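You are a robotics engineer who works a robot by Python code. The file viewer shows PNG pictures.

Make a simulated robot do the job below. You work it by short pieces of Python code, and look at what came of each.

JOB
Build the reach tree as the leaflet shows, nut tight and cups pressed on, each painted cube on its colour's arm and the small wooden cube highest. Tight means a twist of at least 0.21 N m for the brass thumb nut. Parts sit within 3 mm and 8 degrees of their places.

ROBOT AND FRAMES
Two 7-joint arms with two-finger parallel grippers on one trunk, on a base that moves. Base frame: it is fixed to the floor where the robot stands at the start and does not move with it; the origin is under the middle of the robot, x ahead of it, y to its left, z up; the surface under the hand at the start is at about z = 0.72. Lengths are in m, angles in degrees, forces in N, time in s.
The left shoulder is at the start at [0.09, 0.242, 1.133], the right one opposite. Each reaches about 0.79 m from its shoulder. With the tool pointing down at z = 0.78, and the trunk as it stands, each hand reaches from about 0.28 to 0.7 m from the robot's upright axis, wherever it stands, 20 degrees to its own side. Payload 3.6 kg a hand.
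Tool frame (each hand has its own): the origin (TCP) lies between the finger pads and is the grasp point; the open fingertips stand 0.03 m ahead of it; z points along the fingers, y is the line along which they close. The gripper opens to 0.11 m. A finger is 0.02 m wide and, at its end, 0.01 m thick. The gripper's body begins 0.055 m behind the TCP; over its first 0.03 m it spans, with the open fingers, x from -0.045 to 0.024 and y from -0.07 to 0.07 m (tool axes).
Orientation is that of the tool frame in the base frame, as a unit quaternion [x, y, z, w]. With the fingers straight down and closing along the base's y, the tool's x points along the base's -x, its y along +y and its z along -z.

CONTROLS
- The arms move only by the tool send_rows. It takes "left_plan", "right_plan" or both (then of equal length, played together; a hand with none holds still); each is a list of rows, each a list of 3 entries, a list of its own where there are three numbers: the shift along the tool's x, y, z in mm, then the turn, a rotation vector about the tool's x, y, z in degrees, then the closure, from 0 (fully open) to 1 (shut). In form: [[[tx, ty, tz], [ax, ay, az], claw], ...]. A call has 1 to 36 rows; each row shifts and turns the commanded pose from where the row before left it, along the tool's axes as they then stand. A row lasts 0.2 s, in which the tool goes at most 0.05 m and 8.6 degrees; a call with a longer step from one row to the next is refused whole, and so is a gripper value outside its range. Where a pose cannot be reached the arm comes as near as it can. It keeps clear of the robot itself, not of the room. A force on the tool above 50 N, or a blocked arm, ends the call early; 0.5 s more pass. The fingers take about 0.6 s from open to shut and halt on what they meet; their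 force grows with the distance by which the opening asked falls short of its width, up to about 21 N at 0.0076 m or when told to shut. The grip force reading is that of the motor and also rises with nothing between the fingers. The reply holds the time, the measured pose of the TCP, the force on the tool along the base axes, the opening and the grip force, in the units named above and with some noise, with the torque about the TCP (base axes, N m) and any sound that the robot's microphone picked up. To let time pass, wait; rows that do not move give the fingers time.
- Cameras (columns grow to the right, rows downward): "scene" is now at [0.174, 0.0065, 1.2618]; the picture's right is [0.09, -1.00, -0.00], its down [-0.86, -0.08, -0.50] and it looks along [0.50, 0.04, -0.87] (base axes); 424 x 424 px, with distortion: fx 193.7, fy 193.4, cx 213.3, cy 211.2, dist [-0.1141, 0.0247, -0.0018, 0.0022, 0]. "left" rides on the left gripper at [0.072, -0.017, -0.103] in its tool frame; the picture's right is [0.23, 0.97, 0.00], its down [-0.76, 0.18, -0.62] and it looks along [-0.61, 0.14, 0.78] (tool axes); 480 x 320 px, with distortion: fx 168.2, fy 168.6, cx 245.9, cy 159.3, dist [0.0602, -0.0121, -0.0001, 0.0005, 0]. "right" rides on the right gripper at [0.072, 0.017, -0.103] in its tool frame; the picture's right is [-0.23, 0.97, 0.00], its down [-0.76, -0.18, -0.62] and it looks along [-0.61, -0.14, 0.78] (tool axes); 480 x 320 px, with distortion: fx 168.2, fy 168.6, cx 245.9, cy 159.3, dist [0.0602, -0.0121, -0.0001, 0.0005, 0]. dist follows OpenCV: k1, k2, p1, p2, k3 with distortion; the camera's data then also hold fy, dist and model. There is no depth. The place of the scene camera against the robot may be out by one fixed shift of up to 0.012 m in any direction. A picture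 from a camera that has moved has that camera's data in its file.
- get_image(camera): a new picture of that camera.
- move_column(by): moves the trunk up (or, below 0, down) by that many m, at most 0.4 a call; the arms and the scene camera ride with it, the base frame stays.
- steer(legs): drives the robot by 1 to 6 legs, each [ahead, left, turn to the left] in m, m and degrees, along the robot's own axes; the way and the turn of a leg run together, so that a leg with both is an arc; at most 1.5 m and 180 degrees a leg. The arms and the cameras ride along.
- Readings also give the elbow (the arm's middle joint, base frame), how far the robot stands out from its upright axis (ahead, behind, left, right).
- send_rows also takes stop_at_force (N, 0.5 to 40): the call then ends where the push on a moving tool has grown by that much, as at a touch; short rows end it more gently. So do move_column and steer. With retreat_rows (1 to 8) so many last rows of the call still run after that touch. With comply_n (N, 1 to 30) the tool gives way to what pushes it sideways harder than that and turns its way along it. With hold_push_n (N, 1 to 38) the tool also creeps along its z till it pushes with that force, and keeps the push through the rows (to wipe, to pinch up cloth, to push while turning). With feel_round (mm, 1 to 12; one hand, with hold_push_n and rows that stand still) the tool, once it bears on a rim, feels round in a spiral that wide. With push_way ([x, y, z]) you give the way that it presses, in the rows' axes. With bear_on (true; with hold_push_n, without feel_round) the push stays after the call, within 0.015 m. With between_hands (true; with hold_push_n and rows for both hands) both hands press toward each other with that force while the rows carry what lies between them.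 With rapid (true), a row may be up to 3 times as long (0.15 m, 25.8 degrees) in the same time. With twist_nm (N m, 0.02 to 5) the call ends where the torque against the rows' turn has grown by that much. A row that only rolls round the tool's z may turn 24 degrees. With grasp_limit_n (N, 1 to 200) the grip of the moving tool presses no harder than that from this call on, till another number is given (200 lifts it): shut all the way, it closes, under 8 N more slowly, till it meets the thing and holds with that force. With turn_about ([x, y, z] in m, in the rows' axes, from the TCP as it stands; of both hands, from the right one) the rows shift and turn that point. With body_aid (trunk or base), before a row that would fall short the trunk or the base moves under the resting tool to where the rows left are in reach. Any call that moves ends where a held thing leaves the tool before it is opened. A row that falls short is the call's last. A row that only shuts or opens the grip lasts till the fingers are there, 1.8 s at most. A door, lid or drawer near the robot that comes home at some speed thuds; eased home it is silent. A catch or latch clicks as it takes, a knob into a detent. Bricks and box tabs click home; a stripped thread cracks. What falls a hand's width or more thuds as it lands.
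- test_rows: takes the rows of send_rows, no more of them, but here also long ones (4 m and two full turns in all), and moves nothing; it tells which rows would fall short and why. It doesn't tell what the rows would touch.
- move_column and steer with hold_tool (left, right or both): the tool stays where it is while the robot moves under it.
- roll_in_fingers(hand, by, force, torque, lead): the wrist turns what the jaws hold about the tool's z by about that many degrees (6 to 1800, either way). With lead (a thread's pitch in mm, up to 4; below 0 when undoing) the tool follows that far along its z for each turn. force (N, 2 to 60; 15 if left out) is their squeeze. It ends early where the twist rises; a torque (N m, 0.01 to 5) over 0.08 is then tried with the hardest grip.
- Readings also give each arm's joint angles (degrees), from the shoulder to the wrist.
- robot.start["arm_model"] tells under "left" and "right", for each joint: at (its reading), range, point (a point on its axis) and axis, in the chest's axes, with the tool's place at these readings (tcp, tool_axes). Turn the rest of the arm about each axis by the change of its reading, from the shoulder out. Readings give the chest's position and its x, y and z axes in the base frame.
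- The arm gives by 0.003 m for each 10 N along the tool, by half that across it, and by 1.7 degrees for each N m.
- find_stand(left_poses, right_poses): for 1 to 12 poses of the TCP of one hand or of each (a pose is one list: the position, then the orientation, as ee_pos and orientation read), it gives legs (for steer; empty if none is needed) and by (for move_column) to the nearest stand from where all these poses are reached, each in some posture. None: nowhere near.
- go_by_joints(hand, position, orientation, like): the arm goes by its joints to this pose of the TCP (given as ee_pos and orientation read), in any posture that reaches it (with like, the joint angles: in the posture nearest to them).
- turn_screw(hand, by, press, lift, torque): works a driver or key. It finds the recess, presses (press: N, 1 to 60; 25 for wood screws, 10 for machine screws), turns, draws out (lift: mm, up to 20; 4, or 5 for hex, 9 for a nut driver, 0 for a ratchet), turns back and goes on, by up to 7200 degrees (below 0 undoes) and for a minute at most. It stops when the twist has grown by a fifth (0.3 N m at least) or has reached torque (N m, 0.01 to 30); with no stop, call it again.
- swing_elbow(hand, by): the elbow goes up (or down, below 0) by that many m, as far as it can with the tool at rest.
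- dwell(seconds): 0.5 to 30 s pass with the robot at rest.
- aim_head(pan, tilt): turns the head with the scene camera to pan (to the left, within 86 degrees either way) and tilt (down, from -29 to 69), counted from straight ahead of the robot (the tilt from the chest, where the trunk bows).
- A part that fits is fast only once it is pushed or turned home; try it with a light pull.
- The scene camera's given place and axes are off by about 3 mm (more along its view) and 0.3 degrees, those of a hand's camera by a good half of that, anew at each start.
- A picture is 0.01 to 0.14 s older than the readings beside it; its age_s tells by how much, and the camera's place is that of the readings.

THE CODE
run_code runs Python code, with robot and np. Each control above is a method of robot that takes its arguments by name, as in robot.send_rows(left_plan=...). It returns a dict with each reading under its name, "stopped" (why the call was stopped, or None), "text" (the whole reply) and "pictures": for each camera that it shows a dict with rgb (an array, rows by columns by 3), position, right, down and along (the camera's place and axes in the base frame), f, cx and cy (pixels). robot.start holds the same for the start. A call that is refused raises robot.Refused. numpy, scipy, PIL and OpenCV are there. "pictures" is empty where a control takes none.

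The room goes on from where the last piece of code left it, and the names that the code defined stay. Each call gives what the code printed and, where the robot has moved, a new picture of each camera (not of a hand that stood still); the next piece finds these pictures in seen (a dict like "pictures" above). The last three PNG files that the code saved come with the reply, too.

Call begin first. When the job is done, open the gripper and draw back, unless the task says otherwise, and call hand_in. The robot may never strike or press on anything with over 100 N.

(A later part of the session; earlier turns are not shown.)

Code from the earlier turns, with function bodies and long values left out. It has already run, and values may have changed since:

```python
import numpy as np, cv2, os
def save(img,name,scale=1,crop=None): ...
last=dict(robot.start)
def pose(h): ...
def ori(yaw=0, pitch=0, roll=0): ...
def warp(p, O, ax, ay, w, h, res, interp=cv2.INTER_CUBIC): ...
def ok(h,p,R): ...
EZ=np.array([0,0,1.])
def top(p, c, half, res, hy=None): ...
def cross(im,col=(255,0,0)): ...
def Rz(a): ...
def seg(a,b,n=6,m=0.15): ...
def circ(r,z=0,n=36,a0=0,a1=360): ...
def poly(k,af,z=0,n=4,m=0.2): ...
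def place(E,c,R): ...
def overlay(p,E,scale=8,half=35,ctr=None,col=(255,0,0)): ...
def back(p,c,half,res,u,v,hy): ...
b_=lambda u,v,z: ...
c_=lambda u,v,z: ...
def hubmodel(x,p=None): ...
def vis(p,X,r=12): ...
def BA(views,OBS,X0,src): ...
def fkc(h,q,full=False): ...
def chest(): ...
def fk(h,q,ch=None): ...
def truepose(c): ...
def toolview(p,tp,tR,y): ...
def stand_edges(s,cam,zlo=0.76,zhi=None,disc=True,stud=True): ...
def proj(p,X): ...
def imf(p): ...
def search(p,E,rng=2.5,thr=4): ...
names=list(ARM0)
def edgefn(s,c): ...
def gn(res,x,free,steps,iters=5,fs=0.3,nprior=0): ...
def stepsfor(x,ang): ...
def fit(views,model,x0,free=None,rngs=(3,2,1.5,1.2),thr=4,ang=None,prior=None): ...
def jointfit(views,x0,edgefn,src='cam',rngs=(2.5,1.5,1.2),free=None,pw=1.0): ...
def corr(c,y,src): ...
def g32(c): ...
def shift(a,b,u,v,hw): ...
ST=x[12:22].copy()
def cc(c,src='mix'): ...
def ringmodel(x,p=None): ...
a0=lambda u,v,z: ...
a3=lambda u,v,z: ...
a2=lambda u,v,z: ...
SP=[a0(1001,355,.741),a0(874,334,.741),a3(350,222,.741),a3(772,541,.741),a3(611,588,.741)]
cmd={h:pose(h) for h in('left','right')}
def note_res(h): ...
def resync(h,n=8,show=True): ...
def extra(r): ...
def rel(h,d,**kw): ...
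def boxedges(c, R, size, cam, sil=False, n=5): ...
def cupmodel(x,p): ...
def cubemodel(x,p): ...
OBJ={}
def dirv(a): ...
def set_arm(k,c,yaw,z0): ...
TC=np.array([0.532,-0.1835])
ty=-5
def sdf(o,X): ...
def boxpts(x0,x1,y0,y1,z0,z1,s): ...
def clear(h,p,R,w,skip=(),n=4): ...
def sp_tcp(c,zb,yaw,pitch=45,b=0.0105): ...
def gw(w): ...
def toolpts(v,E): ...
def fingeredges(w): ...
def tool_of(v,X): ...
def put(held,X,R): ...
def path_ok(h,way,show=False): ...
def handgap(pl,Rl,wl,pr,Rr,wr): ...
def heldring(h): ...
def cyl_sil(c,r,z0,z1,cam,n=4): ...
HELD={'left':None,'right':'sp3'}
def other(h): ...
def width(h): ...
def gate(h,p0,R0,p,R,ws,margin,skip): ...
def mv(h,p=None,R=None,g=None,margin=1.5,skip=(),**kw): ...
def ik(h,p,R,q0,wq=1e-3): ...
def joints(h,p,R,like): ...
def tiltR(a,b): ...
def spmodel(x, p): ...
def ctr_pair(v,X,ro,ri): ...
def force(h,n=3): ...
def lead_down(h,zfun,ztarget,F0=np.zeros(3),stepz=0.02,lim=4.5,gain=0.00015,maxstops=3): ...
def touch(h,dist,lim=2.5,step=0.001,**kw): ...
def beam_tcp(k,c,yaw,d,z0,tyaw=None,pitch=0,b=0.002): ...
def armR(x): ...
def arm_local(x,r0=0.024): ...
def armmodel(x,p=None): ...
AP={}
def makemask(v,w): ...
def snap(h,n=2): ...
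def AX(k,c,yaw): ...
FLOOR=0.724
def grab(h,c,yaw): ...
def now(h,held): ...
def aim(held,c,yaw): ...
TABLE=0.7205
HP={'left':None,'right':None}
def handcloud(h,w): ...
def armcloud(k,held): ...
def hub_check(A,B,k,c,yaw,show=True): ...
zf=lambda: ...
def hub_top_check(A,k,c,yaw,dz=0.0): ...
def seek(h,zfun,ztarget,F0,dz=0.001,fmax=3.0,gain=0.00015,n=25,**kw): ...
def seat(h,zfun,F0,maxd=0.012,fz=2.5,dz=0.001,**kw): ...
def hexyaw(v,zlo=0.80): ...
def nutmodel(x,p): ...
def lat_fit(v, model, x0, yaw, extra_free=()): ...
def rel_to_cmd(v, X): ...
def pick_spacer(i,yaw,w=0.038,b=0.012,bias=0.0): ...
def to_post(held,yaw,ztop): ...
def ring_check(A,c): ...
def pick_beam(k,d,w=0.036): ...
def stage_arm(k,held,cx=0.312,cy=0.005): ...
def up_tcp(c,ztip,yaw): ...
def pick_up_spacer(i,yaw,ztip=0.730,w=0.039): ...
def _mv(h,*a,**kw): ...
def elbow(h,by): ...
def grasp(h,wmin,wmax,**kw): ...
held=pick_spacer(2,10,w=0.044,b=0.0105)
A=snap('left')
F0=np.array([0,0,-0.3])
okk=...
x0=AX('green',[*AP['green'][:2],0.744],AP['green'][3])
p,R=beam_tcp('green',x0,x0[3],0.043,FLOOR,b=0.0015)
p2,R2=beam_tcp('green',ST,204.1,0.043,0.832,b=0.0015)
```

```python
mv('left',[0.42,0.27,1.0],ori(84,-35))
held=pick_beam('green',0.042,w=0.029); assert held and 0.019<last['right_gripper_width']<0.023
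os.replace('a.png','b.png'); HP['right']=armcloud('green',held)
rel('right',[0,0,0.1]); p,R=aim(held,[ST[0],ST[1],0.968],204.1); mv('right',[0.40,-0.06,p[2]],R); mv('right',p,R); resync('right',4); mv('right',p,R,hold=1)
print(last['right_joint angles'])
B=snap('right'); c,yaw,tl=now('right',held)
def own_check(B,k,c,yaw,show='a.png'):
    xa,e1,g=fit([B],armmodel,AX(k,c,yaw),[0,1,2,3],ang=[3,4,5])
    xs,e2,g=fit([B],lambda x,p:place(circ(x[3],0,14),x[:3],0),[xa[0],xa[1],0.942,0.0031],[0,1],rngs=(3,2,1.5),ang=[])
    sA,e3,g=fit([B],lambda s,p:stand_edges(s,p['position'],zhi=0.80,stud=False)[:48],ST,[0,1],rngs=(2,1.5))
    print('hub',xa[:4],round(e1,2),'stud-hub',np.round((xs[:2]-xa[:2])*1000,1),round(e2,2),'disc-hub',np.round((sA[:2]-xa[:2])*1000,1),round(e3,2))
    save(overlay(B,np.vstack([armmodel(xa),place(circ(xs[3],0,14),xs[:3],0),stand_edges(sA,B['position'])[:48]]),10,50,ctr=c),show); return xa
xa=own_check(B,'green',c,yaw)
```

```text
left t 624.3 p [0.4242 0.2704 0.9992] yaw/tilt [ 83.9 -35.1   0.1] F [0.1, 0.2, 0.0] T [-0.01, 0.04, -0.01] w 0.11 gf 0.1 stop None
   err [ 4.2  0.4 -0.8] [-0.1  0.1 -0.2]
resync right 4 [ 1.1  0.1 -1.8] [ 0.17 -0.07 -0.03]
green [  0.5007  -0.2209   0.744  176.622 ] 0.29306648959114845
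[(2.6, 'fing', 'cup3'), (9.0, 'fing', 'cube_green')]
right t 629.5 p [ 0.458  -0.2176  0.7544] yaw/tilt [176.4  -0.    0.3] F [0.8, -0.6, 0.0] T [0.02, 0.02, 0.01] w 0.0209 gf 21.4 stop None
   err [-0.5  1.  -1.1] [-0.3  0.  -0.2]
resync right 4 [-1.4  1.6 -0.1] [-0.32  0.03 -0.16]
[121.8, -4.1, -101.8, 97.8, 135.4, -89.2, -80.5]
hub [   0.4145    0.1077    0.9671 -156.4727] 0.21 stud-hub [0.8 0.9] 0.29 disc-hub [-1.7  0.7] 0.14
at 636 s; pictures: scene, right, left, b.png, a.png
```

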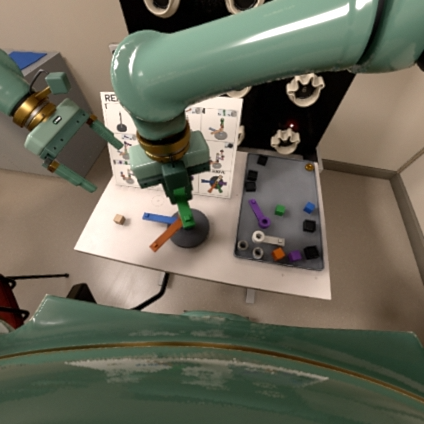

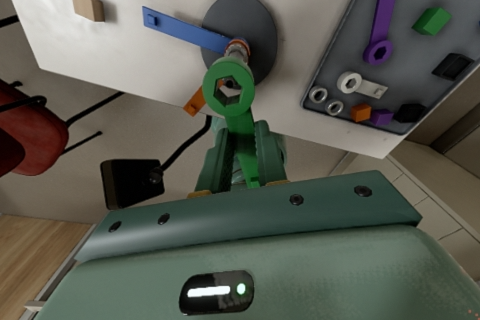

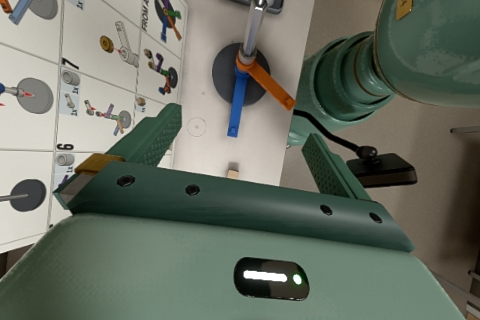

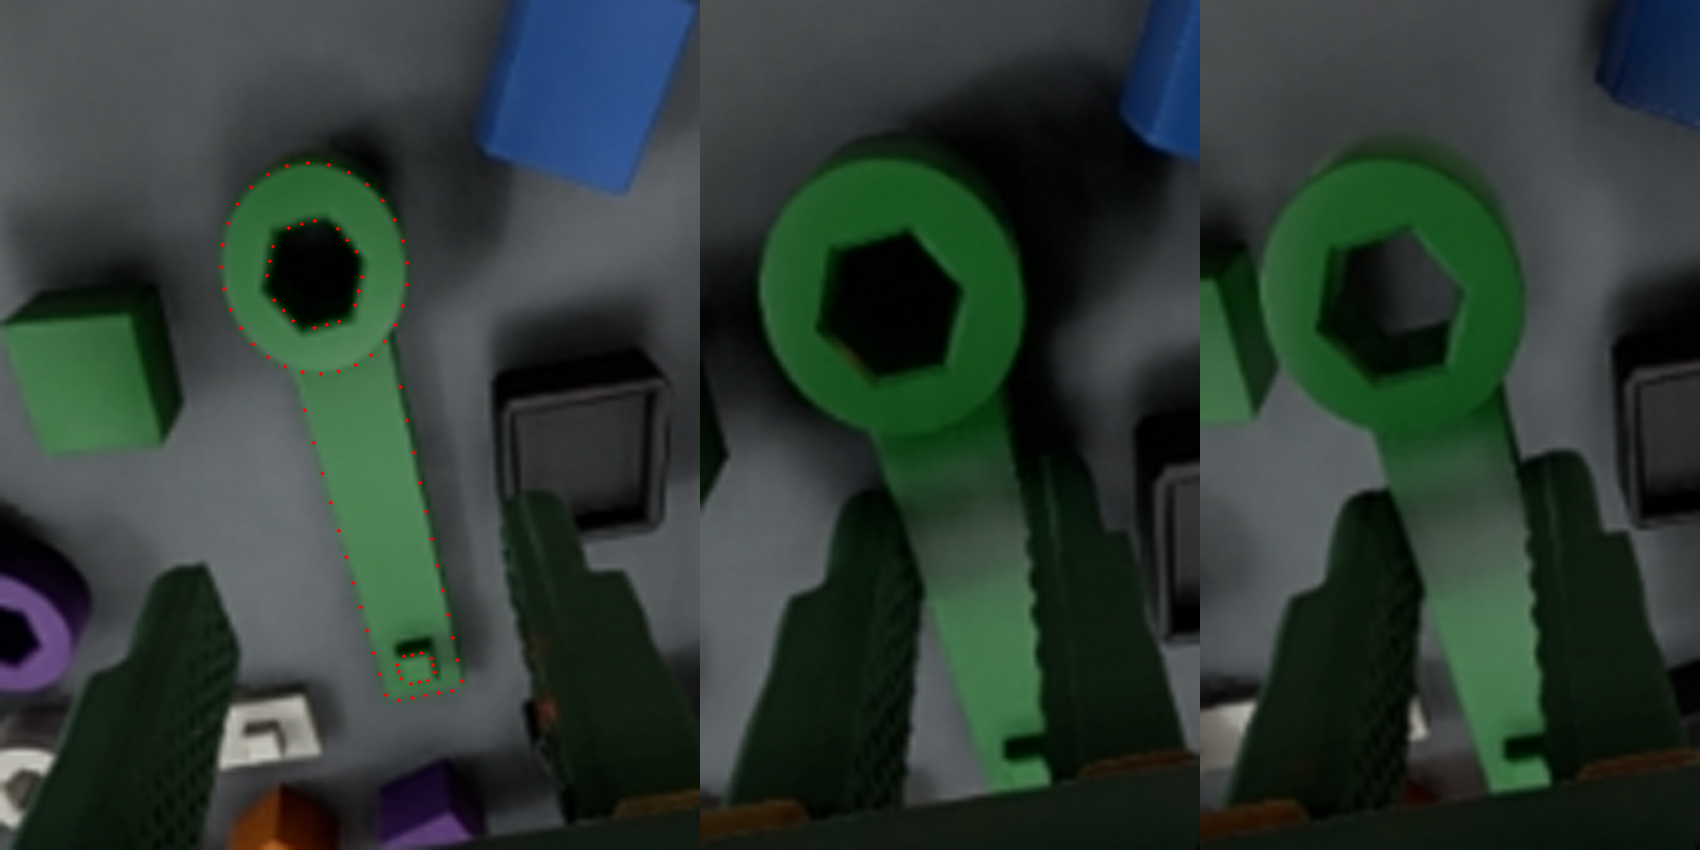

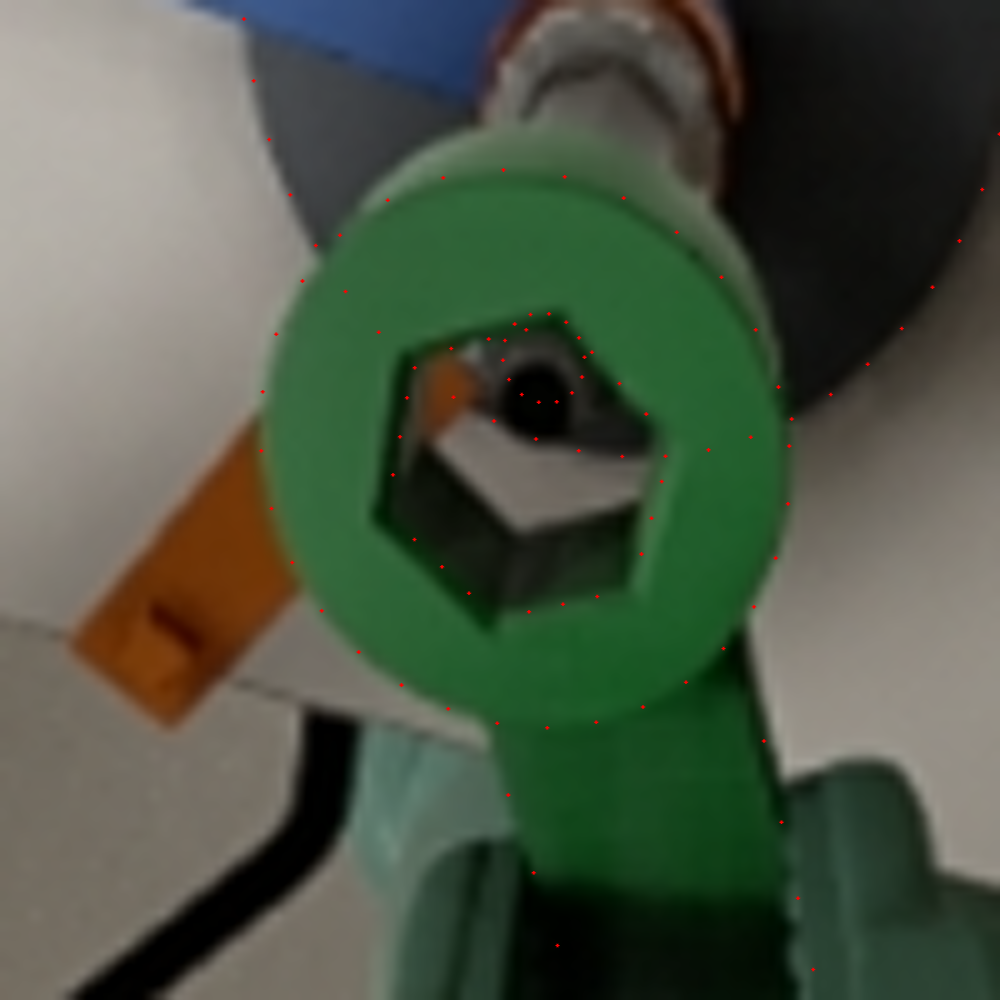

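```python
rel('right',[-0.0018,0.0003,0]); r=rel('right',[0,0,-0.020],stop_at_force=2.5,step=0.005)
B=snap('right'); c,yaw,tl=now('right',held); xa=own_check(B,'green',c,yaw); print(c,force('right',5))
```

```text
hub [   0.4126    0.1093    0.9467 -156.5195] 0.2 stud-hub [-1.2 -0.2] 0.76 disc-hub [ 0.1 -0.5] 0.15
[0.4111 0.1091 0.948 ] (array([ 0.7,  0.8, -0.7]), array([-0.01, -0.02,  0.01]))
at 640 s; pictures: scene, right, a.png
```

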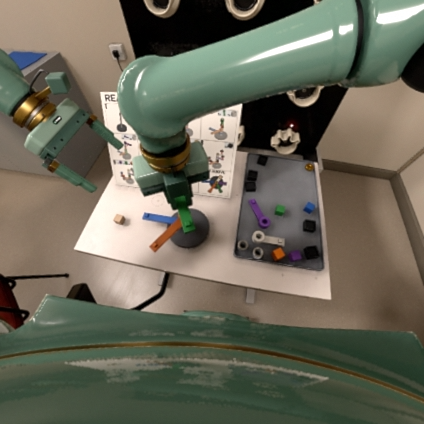

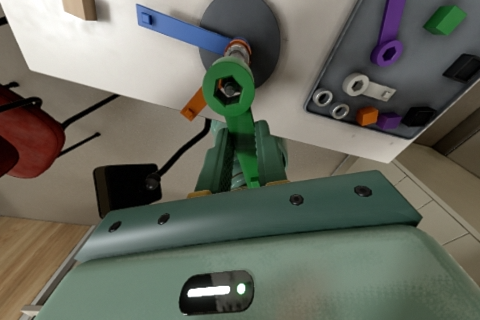

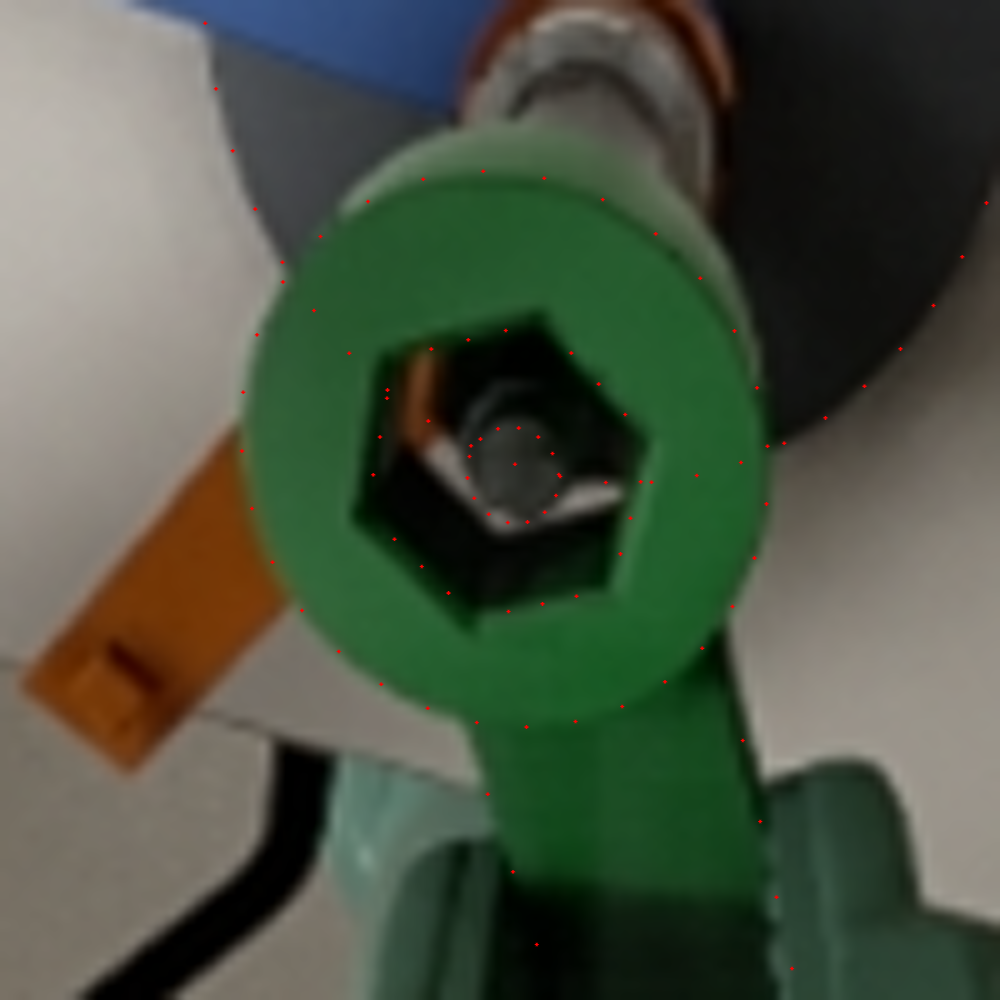

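```python
c,yaw,tl=now('right',held); mv('right',*aim(held,c+[-0.0007,-0.0003,0],yaw+0.5))
F0=np.array([0.2,0.2,-0.6])
okk=seek('right',zf,0.933,F0,dz=0.001,fmax=2.2,n=28); print(okk)
if okk: okk=lead_down('right',zf,0.857,F0,stepz=0.011,lim=4,maxstops=5)
B=snap('right'); print(okk); save(B,'a.png',5,(150,0,330,200))
```

```text
0.948 [372.2  91.3] [-0.3 -0.2 -0.2] [-0.03  0.    0.01]
0.947 [372.2  91.3] [ 0.  -0.9 -0.9] [ 0.01 -0.01  0.01]
0.946 [372.2  91.3] [ 0.3  0.7 -0.2] [ 0.01 -0.03 -0.01]
0.945 [372.2  91.3] [ 0.6 -0.4  0.1] [0.01 0.03 0.02]
0.944 [372.2  91.3] [-0.6  0.5 -0.5] [-0.03 -0.01 -0.03]
0.943 [372.2  91.3] [0.6 0.5 0. ] [-0.03 -0.03 -0.06]
0.942 [372.2  91.3] [ 1.7 -0.5 -1.6] [-0.02 -0.02 -0.04]
0.941 [372.5  91.3] [ 1.6 -0.8  0.9] [-0.01 -0.12 -0.05]
0.94 [372.7  91.1] [ 1. -1.  0.] [ 0.01 -0.06 -0.04]
0.939 [372.9  91. ] [1.3 1.2 0.9] [ 0.08 -0.12  0.05]
0.938 [373.1  91.2] [ 0.1 -0.1 -0.8] [0.02 0.02 0.01]
0.937 [373.1  91.2] [ 1.  -0.4  1.2] [-0.01 -0.05 -0.01]
0.9368 [373.2  91.1] [ 0.5 -0.6 -0.5] [-0.01 -0.04 -0.04]
0.9358 [373.2  91.1] [1.1 0.2 0.5] [ 0.01 -0.05  0.03]
0.9348 [373.4  91.1] [-0.9 -0.3 -0.4] [0.   0.01 0.03]
0.9338 [373.2  91.1] [-0.4 -0.7  0.1] [-0.03 -0.02 -0.01]
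0.933 [373.2  91.1] [ 0.5 -0.2 -1.2] [-0.03  0.01  0.  ]
True
0.922 [-0.6 -0.5  0.4] [ 0.01 -0.04  0.04]
0.911 [0.8 2.9 0.6] [ 0.07 -0.04  0.09]
0.9 [0.9 0.1 0.2] [-0.02 -0.08 -0.07]
0.889 [-0.6 -1.5  0.2] [-0.04  0.03 -0.06]
0.878 [-2.  -1.7  0.7] [-0.03  0.01 -0.02]
0.867 [-2.1 -0.3  1.6] [-0.03  0.02 -0.02]
0.857 [ 0.4 -0.4  0. ] [-0.04  0.   -0.05]
True
at 674 s; pictures: scene, right, a.png
```

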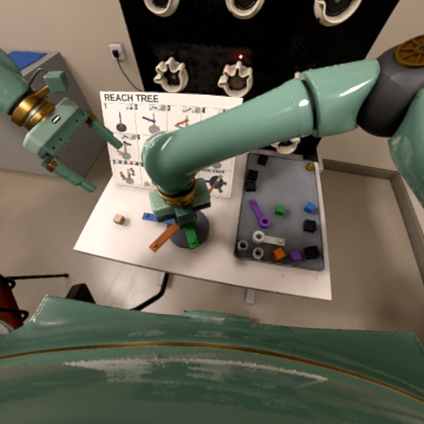

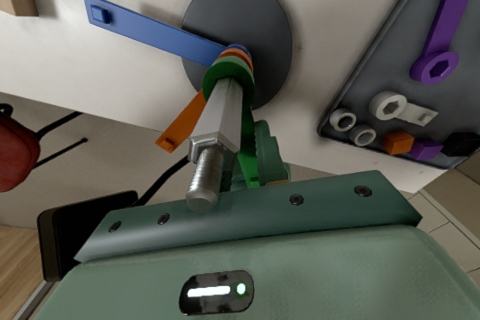

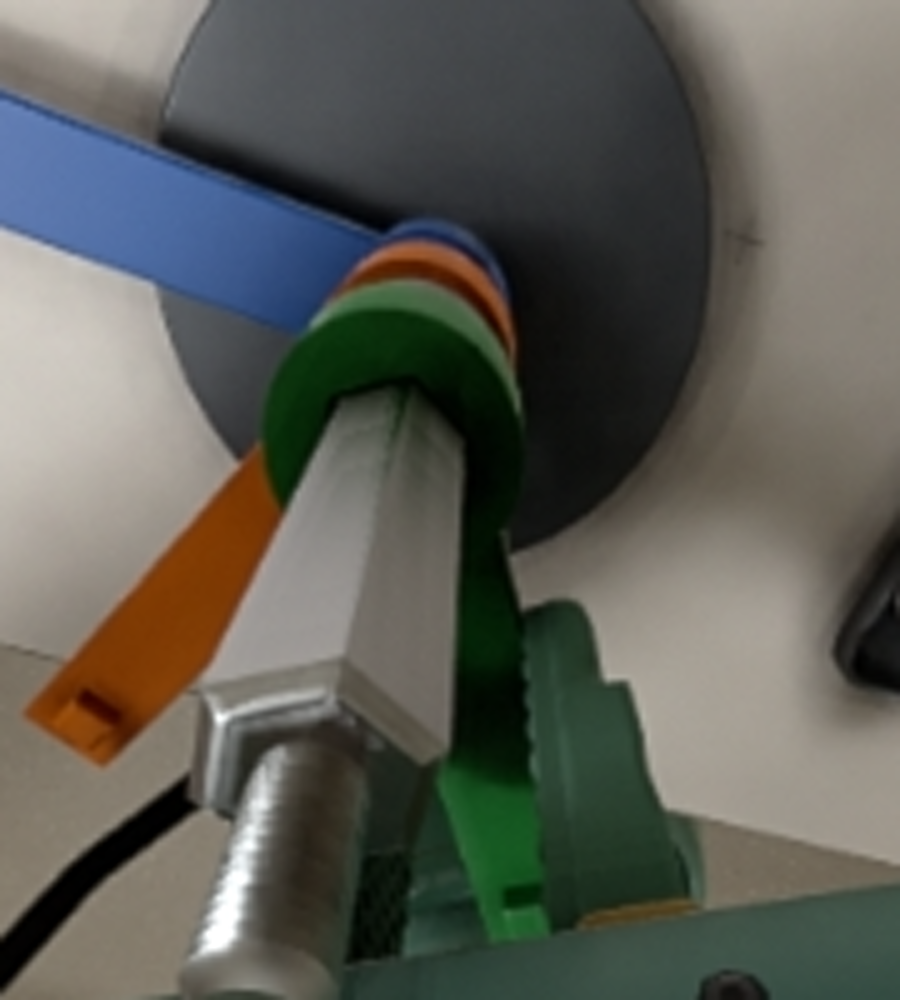

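```python
okk=seat('right',zf,F0,fz=1.7,maxd=0.007); print(okk)
Bg=snap('right')
mv('right',g=gw(0.036),hold=2,margin=-5,skip=('green',)); HELD['right']=None; HP['right']=None
set_arm('green',ST,204,0.832)
rel('right',dirv(204)*0.004,margin=-1); rel('right',[0,0,0.06],margin=-1); B=snap('right'); A=snap('left')
def treefit(vs,zs,show=True):
    out={}; E=[]
    for i,k in enumerate(names[:len(zs)]):
        x,e,g=fit(vs,lambda x,p:armmodel(x)[(0 if i==len(zs)-1 else 48):],AX(k,[ST[0],ST[1],zs[i]],84.1+60*i),[0,1,2,3,5] if i==len(zs)-1 else [3,5],ang=[3,4,5]); out[k]=x; E.append(armmodel(x)); print(k,x[:3],'yaw-nom',round(x[3]-84.1-60*i,2),'sag',round(x[5],2),round(e,2),round(g,2))
    return out,np.vstack(E)
T,E=treefit([A,B],[0.7745,0.813,0.852])
save(np.hstack([overlay(A,E,5,80,ctr=[0.4,0.14,0.8]),overlay(B,E,4,100,ctr=[0.39,0.13,0.8])]),'a.png')
```

```text
0.856 [ 0.7 -0.8  0.3] | 0.855 [ 0.4 -1.1  0.1] | 0.854 [ 0.1 -1.4  0.3] | 0.853 [ 1.4 -1.5  1.7] | 
True
blue [0.4129 0.1088 0.7745] yaw-nom 0.96 sag 0.58 0.29 0.94
orange [0.4129 0.1088 0.813 ] yaw-nom 0.83 sag 1.11 0.2 0.96
green [0.4119 0.1085 0.8512] yaw-nom 0.36 sag 1.4 0.3 0.88
at 683 s; pictures: scene, right, a.png
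```

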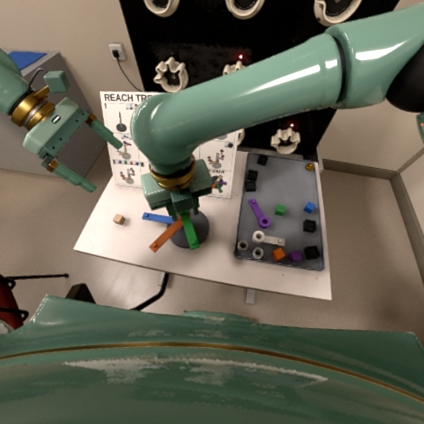

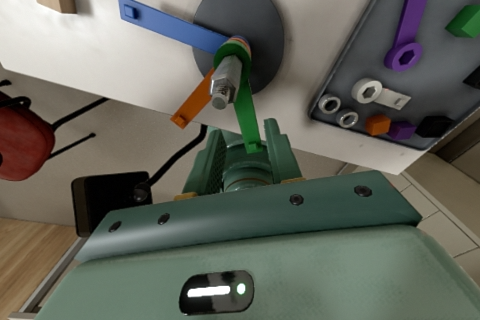

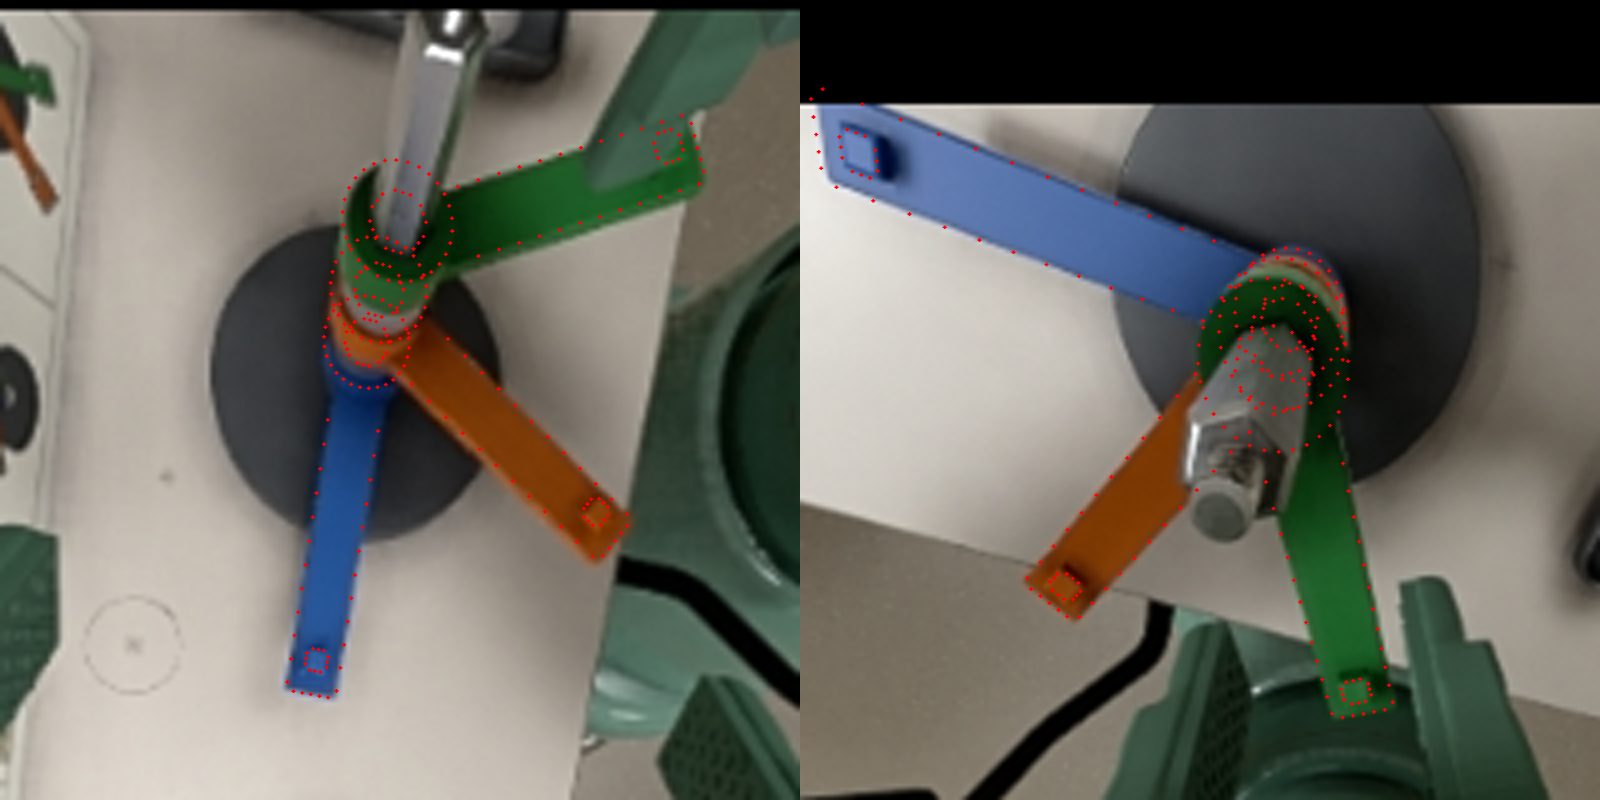

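```python
def hexclose(x,p):
    s=np.array([x[0],x[1],*ST[2:5],x[3],x[4],x[2],0.004,0.942]); E=[stand_edges(s,p['position'],zlo=0.87,zhi=x[2]-0.002,disc=False,stud=False)]
    P=poly(6,x[4],0,6,0.2); v=Rz(x[3]).T@(p['position']-x[:3])
    nrm=np.c_[P[:,4],-P[:,3]]; P[(nrm@v[:2]-x[4]/2)<0,2]+=50
    E.append(place(P,x[:3],x[3])); return np.vstack(E)
t=[]
for v in(Bg,B):
    v2=dict(v); v2['mask']=None
    best=None
    for dx in(-0.001,0,0.001):
        for dy in(-0.001,0,0.001):
            for z in(0.920,0.922):
                x,e,g=fit([v2],hexclose,[ST[0]+dx,ST[1]+dy,z,84.1,0.016],[0,1,2,3],rngs=(6,4,2.5,1.5),ang=[3])
                if best is None or g/(e+0.1)>best[2]/(best[1]+0.1): best=(x,e,g)
    print(best); t.append(overlay(v2,hexclose(best[0],v2),7,55,ctr=best[0][:3]))
save(np.hstack(t),'a.png')
x=best[0]
xg,e,g=fit([dict(Bg,mask=None)],hexclose,x,[0,1,2,3],rngs=(8,6,4,2.5,1.5),ang=[3])
d=Bg['position']-xg[:3]; d[2]=0; d/=np.linalg.norm(d); n=np.array([-d[1],d[0],0])
im=warp(Bg,np.array([xg[0],xg[1],0.946])+d*0.004-n*0.008,n,-EZ,0.016,0.028,0.00003); save(im,'b.png')
```

```text
(array([ 0.413 ,  0.1084,  0.9241, 84.8182,  0.016 ]), 0.08685158884772126, 0.45)
(array([ 0.4132,  0.1085,  0.9254, 86.5016,  0.016 ]), 0.072000680893513, 0.44166666666666665)
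at 683 s; pictures: a.png, b.png
```

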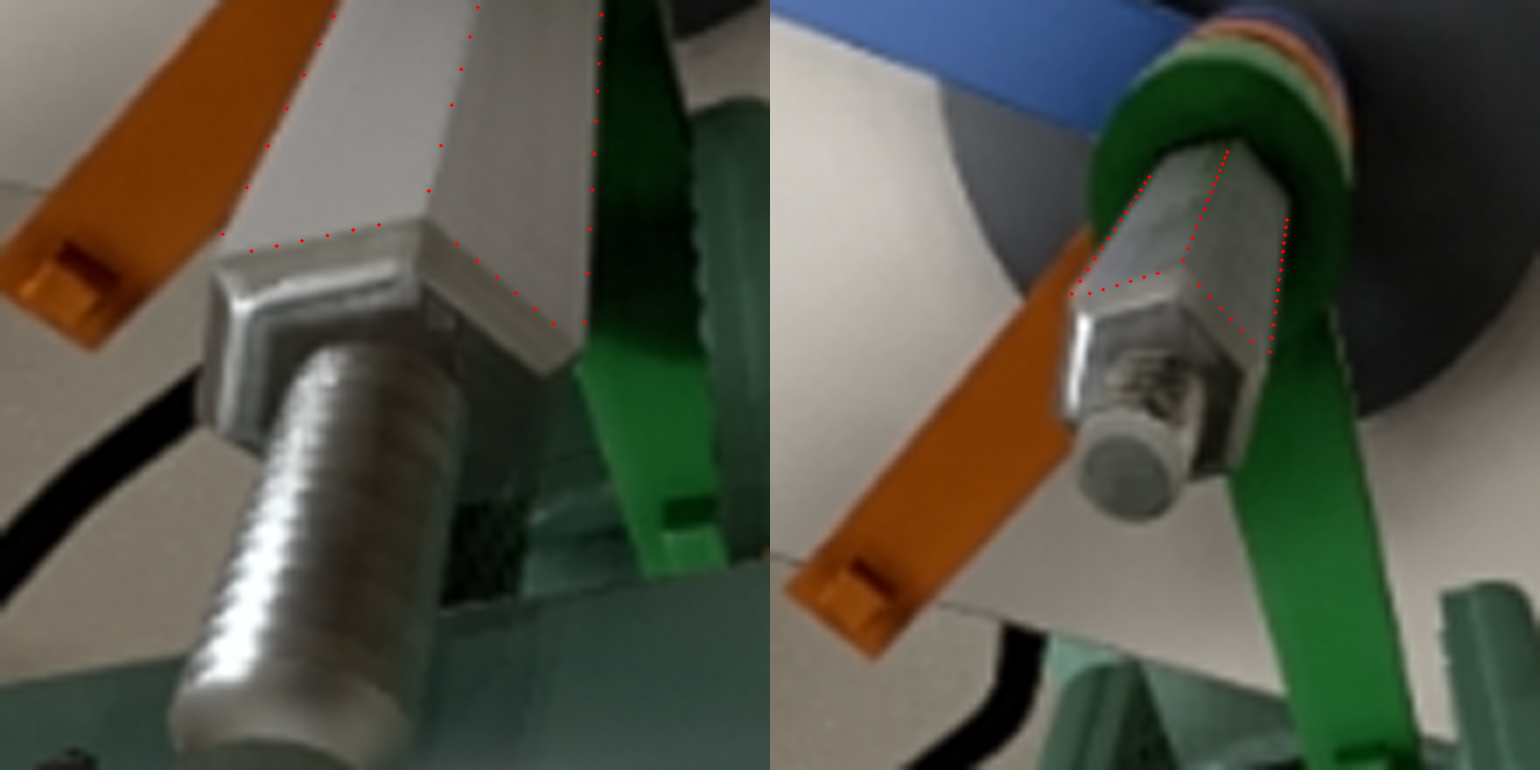

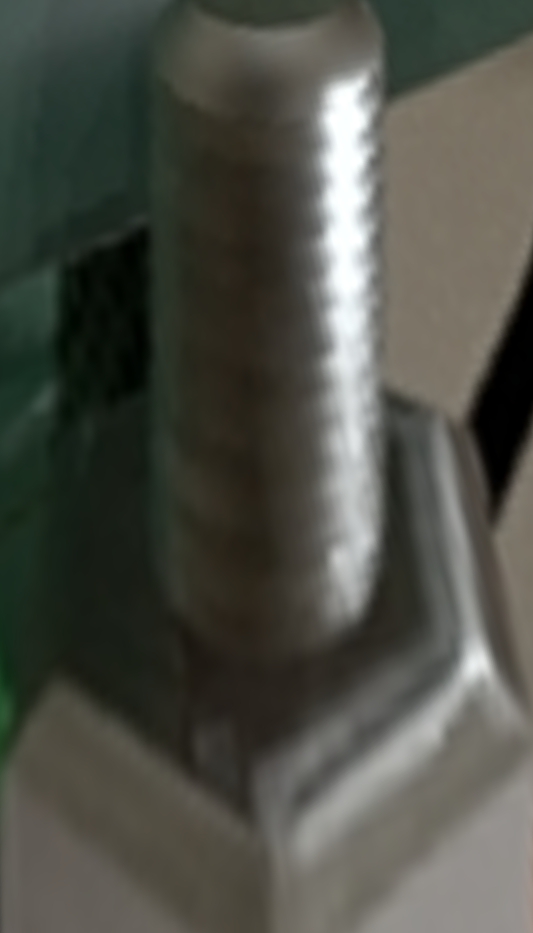

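```python
HEX=84.7; OBJ['post']=[('c',ST[:2],0.0093,0.73,0.926),('c',ST[:2],0.004,0.73,0.9445)]
rel('right',[0,0,0.07]); mv('right',[0.36,-0.08,0.98],ori(180,0),g=gw(0.09)); mv('right',[0.32,-0.09,0.82],ori(175,-10)); resync('right',3); V1=snap('right',3)
mv('right',[0.365,-0.12,0.82],ori(265,-10)); V2=snap('right',3); print(last['right_joint angles'])
for i in(0,1):
    x,e,g=fit([V1,V2],ringmodel,[*SP[i][:2],0.7425,0.0145,0.0100],[0,1,2],rngs=(3,2,1.5),ang=[]); print(x,e); SP[i]=x; OBJ['sp%d'%i]=[('c',x[:2],0.0148,FLOOR,0.7425)]
def rimdraw(v,c,half,res,z=0.735):
    im=top(v,[c[0],c[1],z],half,res); im=(255*(im/255.)**0.7).astype(np.uint8)
    for o in OBJ['rim']:
        for t in np.linspace(-1,1,160):
            X=o[1]+Rz(o[2])[:2,:2]@(np.array([o[3],0])*t if o[3]>o[4] else np.array([0,o[4]])*t)
            cv2.circle(im,(int((c[1]+half-X[1])/res),int((c[0]+half-X[0])/res)),2,(255,0,0),-1)
    return im
save(np.hstack([rimdraw(v,[0.37,-0.085],0.06,0.00015) for v in(V1,V2)]),'a.png')
```

```text
resync right 3 [ 1.5 -0.7 -2.8] [ 0.3  -0.06  0.1 ]
[109.4, 34.2, -127.9, 128.0, 87.3, -58.8, -152.1]
[ 0.3677 -0.0578  0.7402  0.0145  0.01  ] 0.14210865332562256
[ 0.3498 -0.1016  0.7403  0.0145  0.01  ] 0.31219169494164956
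at 691 s; pictures: scene, right, a.png
```

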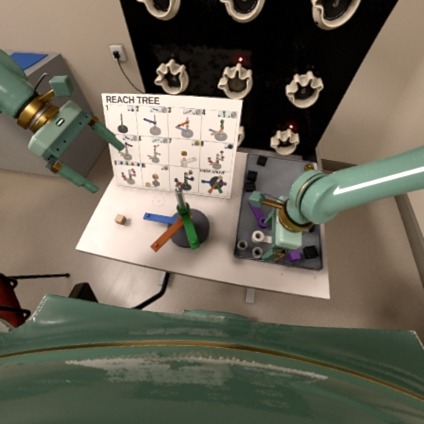

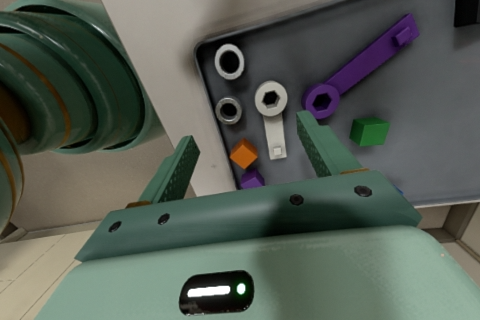

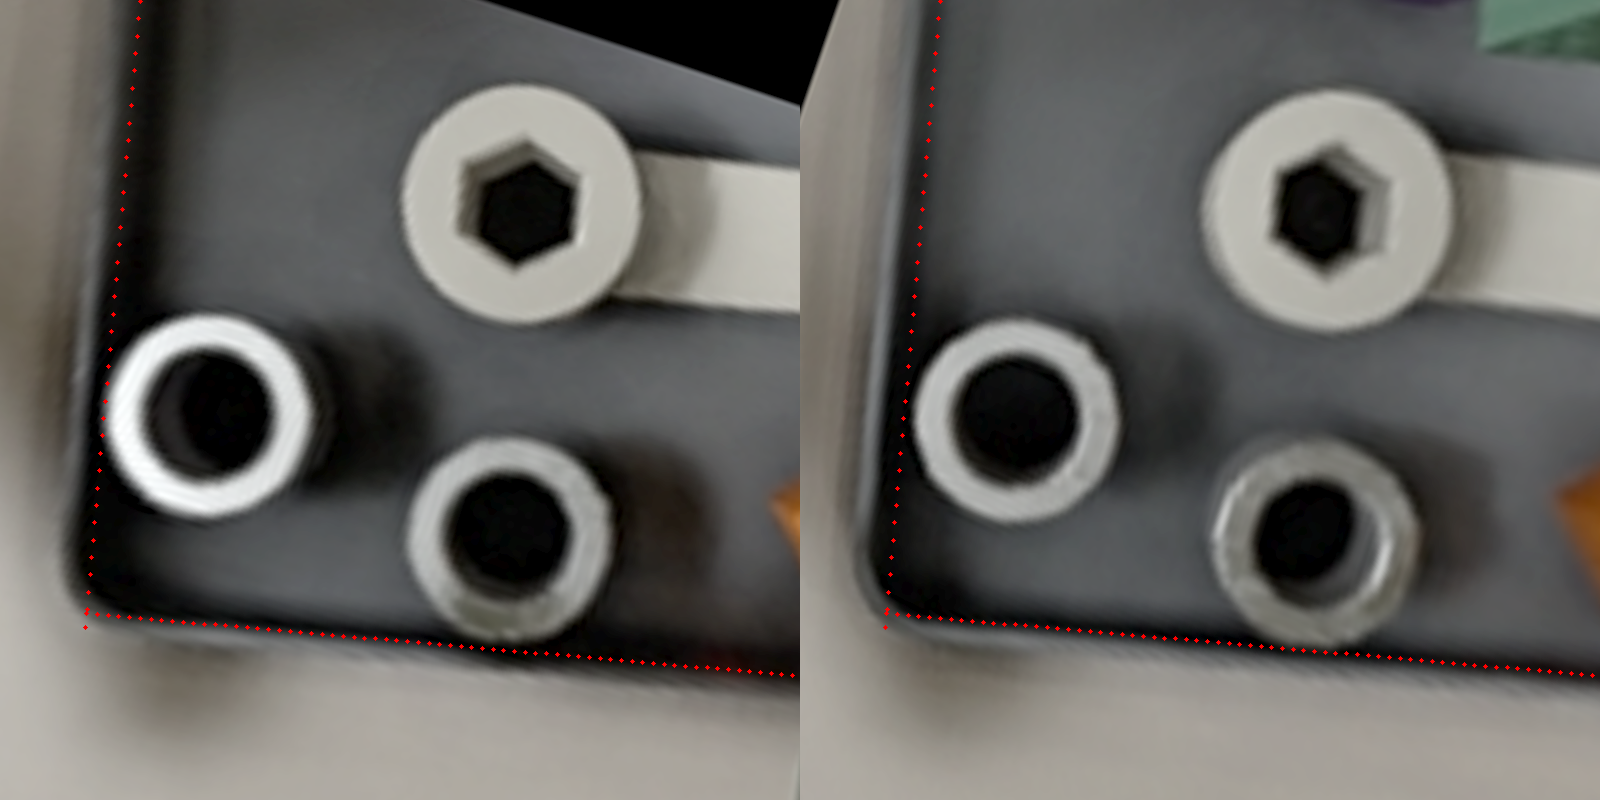

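```python
OBJ['rim']=[('b',TC+dirv(ty)[:2]*s*0.2085,ty,0.003,0.13,TABLE,0.736) for s in(-1,1)]+[('b',TC+dirv(ty+90)[:2]*s,ty,0.208,0.003,TABLE,0.736) for s in(-0.1225,0.1305)]
held=pick_up_spacer(0,265,ztip=0.7325,w=0.036); assert held and 0.026<last['right_gripper_width']<0.031
os.replace('a.png','b.png')
rel('right',[0,0,0.19]); p,R=aim(held,[ST[0],ST[1],0.972],215); mv('right',p-[0,0.08,0],R); mv('right',p,R); resync('right',4); mv('right',p,R,hold=1)
print(last['right_joint angles'])
def own_ring(B,c):
    xr,e,g=fit([B],ringmodel,[*c,0.0144,0.0100],[0,1,2],rngs=(3,2,1.5),ang=[],prior=lambda x:[(x[2]-c[2])*1000])
    xs,e2,g=fit([B],lambda x,p:place(circ(x[3],0,14),x[:3],0),[ST[0],ST[1],0.9435,0.0031],[0,1],rngs=(4,3,2,1.5),ang=[])
    sA,e3,g=fit([B],lambda s,p:stand_edges(s,p['position'],zhi=0.80,stud=False)[:48],ST,[0,1],rngs=(2,1.5))
    f=lambda s,p:stand_edges(s,p['position'],zlo=0.875,zhi=0.92,disc=False,stud=False)
    sp,e4,g=fit([B],f,np.r_[sA[:5],HEX,sA[6:]],[0,1],rngs=(2,1.5),ang=[5],prior=lambda s:(s[:2]-sA[:2])*500)
    print('ring',xr[:3],round(e,2),'stud-ring',np.round((xs[:2]-xr[:2])*1000,1),round(e2,2),'disc-ring',np.round((sA[:2]-xr[:2])*1000,1),round(e3,2),'post-ring',np.round((sp[:2]-xr[:2])*1000,1),round(e4,2))
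    save(overlay(B,np.vstack([ringmodel(xr),place(circ(xs[3],0,14),xs[:3],0),f(sp,B),stand_edges(sA,B['position'])[:48]]),9,(50,55),ctr=c-[0,0,0.04]),'a.png')
B=snap('right'); own_ring(B,now('right',held)[0])
```

```text
[(2.4, 'fing', 'rim'), (14.9, 'fing', 'white'), (20.2, 'fing', 'sp1')]
resync right 3 [0.3 0.7 0.8] [-0.11 -0.04  0.06]
[ 0.3678 -0.057 ] [ 0.3678 -0.0571  0.7418] 0.25242395447261995
right t 696.1 p [ 0.3673 -0.0574  0.7612] yaw/tilt [-94.9   0.2   0.2] F [0.2, 0.4, 0.3] T [0.01, -0.03, -0.02] w 0.0282 gf 20.9 stop None
   err [-0.5 -0.4 -1.3] [-0.2 -0.2  0.1]
resync right 4 [-0.4 -0.2 -1.3] [-0.21 -0.06 -0.02]
[128.1, -9.2, -110.2, 85.9, 144.2, -82.5, -106.6]
ring [0.4131 0.1088 0.9719] 0.34 stud-ring [-2.  -1.7] 0.42 disc-ring [-0.  -0.7] 0.12 post-ring [ 0.6 -0.1] 0.22
at 704 s; pictures: scene, right, b.png, a.png
```

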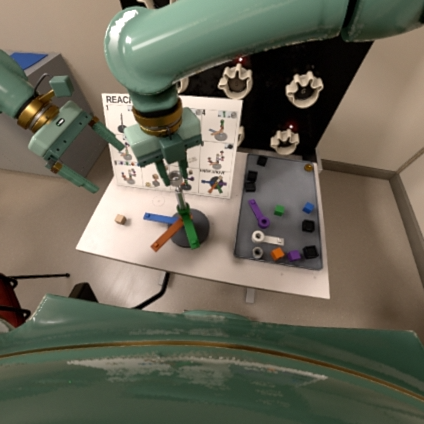

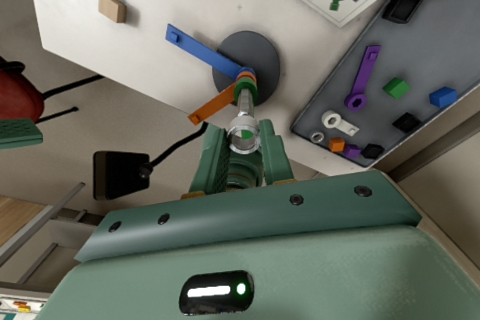

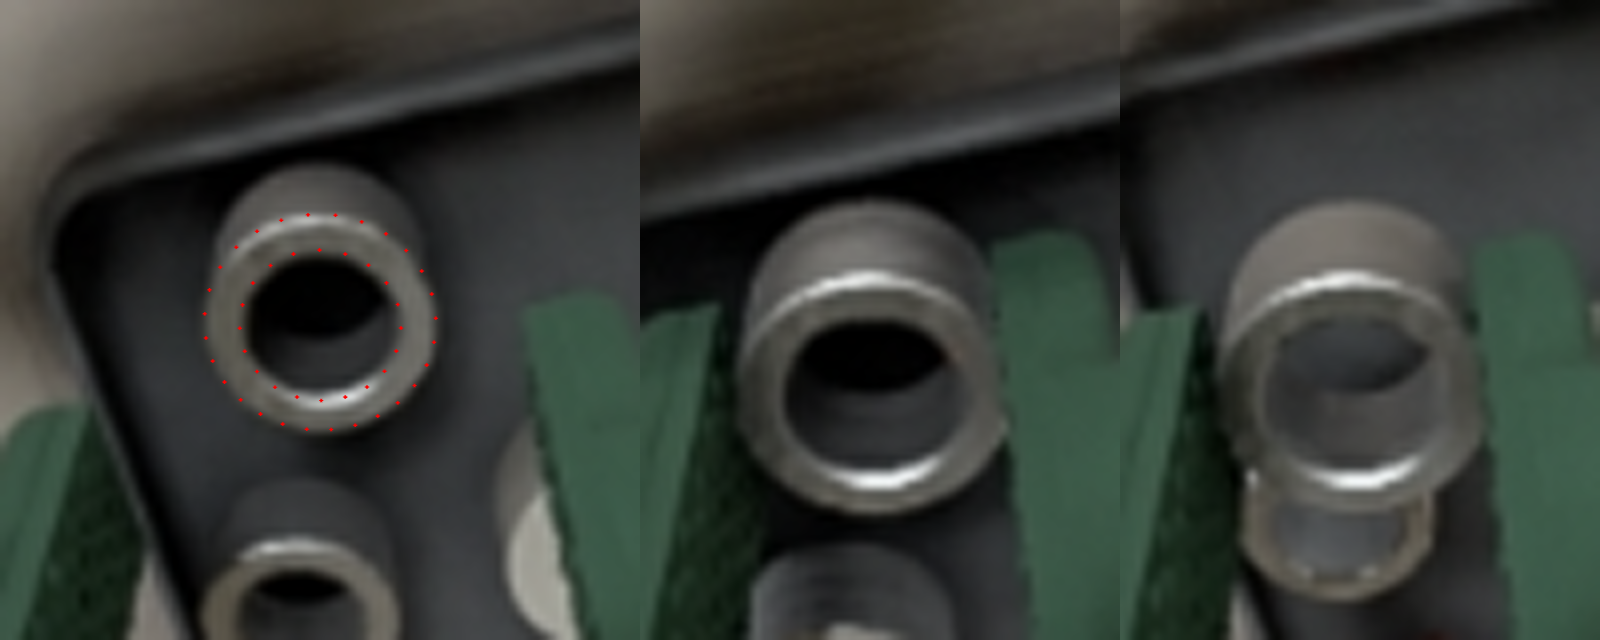

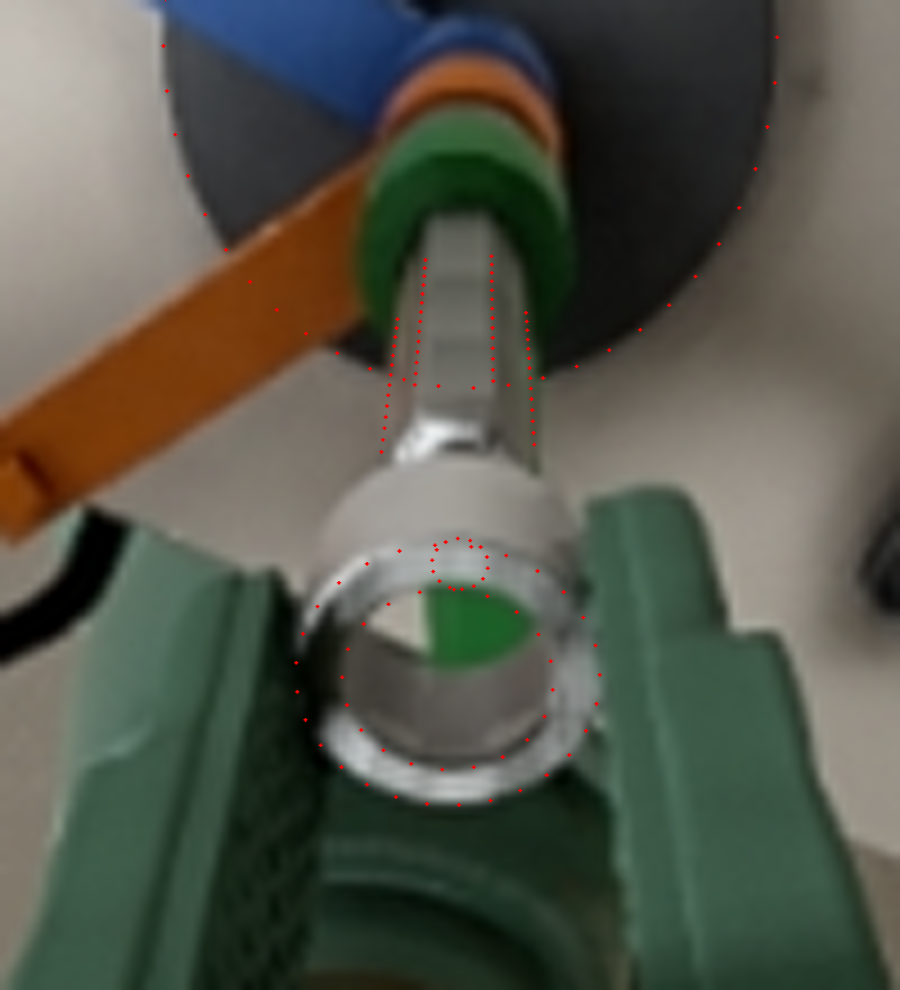

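```python
rel('right',[0.0002,-0.0004,0]); r=rel('right',[0,0,-0.024],stop_at_force=3,step=0.005); F0=np.array([0,0,-0.3])
okk=seek('right',zf,0.936,F0,dz=0.002,n=16); print(okk)
if okk: okk=lead_down('right',zf,0.8735,F0,stepz=0.016,lim=4,maxstops=3)
print(okk,cmd['right'][0],pose('right')[0])
if okk:
    mv('right',g=gw(0.046),hold=2,margin=-5); HELD['right']=None; OBJ['sp0']=[('c',ST[:2],0.0148,0.851,0.870)]
    rel('right',[0,0,0.03],margin=-3,skip=('sp0',)); rel('right',[0,0,0.04]); A=snap('left'); B=snap('right')
    x,u,e=lat_fit(A,spmodel,[ST[0],ST[1],0.870,0,0,0.0148,0.0102,0.0175],-96); print(x[:3],e)
    save(overlay(A,spmodel(x,A),8,50),'a.png')
```

```text
0.948 [413.1 108.4] [ 0.2  0.1 -0.8] [0.   0.03 0.05]
0.946 [413.1 108.4] [ 0.7 -0.1  0.6] [0.02 0.   0.02]
0.944 [413.1 108.4] [0.4 0.1 0.3] [-0.01 -0.02  0.01]
0.942 [413.1 108.4] [-0.3  0.4  0.6] [0.04 0.01 0.05]
0.94 [413.1 108.4] [-0.4 -0.6 -0.3] [ 0.02  0.03 -0.01]
0.938 [413.1 108.4] [-0.8  0.4  1.1] [ 0.02  0.07 -0.02]
0.936 [413.1 108.4] [-2.4 -0.7  0.8] [-0.01  0.    0.  ]
True
0.92 [-0.9 -1.   0.1] [-0.02  0.02 -0.01]
0.904 [-1.1  0.4 -0.5] [ 0.02  0.03 -0.01]
0.888 [-2.1 -0.1  0.1] [-0.01  0.05 -0.01]
0.8735 [-0.4  0.6 -0.4] [-0.02  0.   -0.03]
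True [0.4127 0.1083 0.8938] [0.413  0.1087 0.8947]
[0.4116 0.109  0.87  ] 0.3096022624839101
at 727 s; pictures: scene, right, a.png
```

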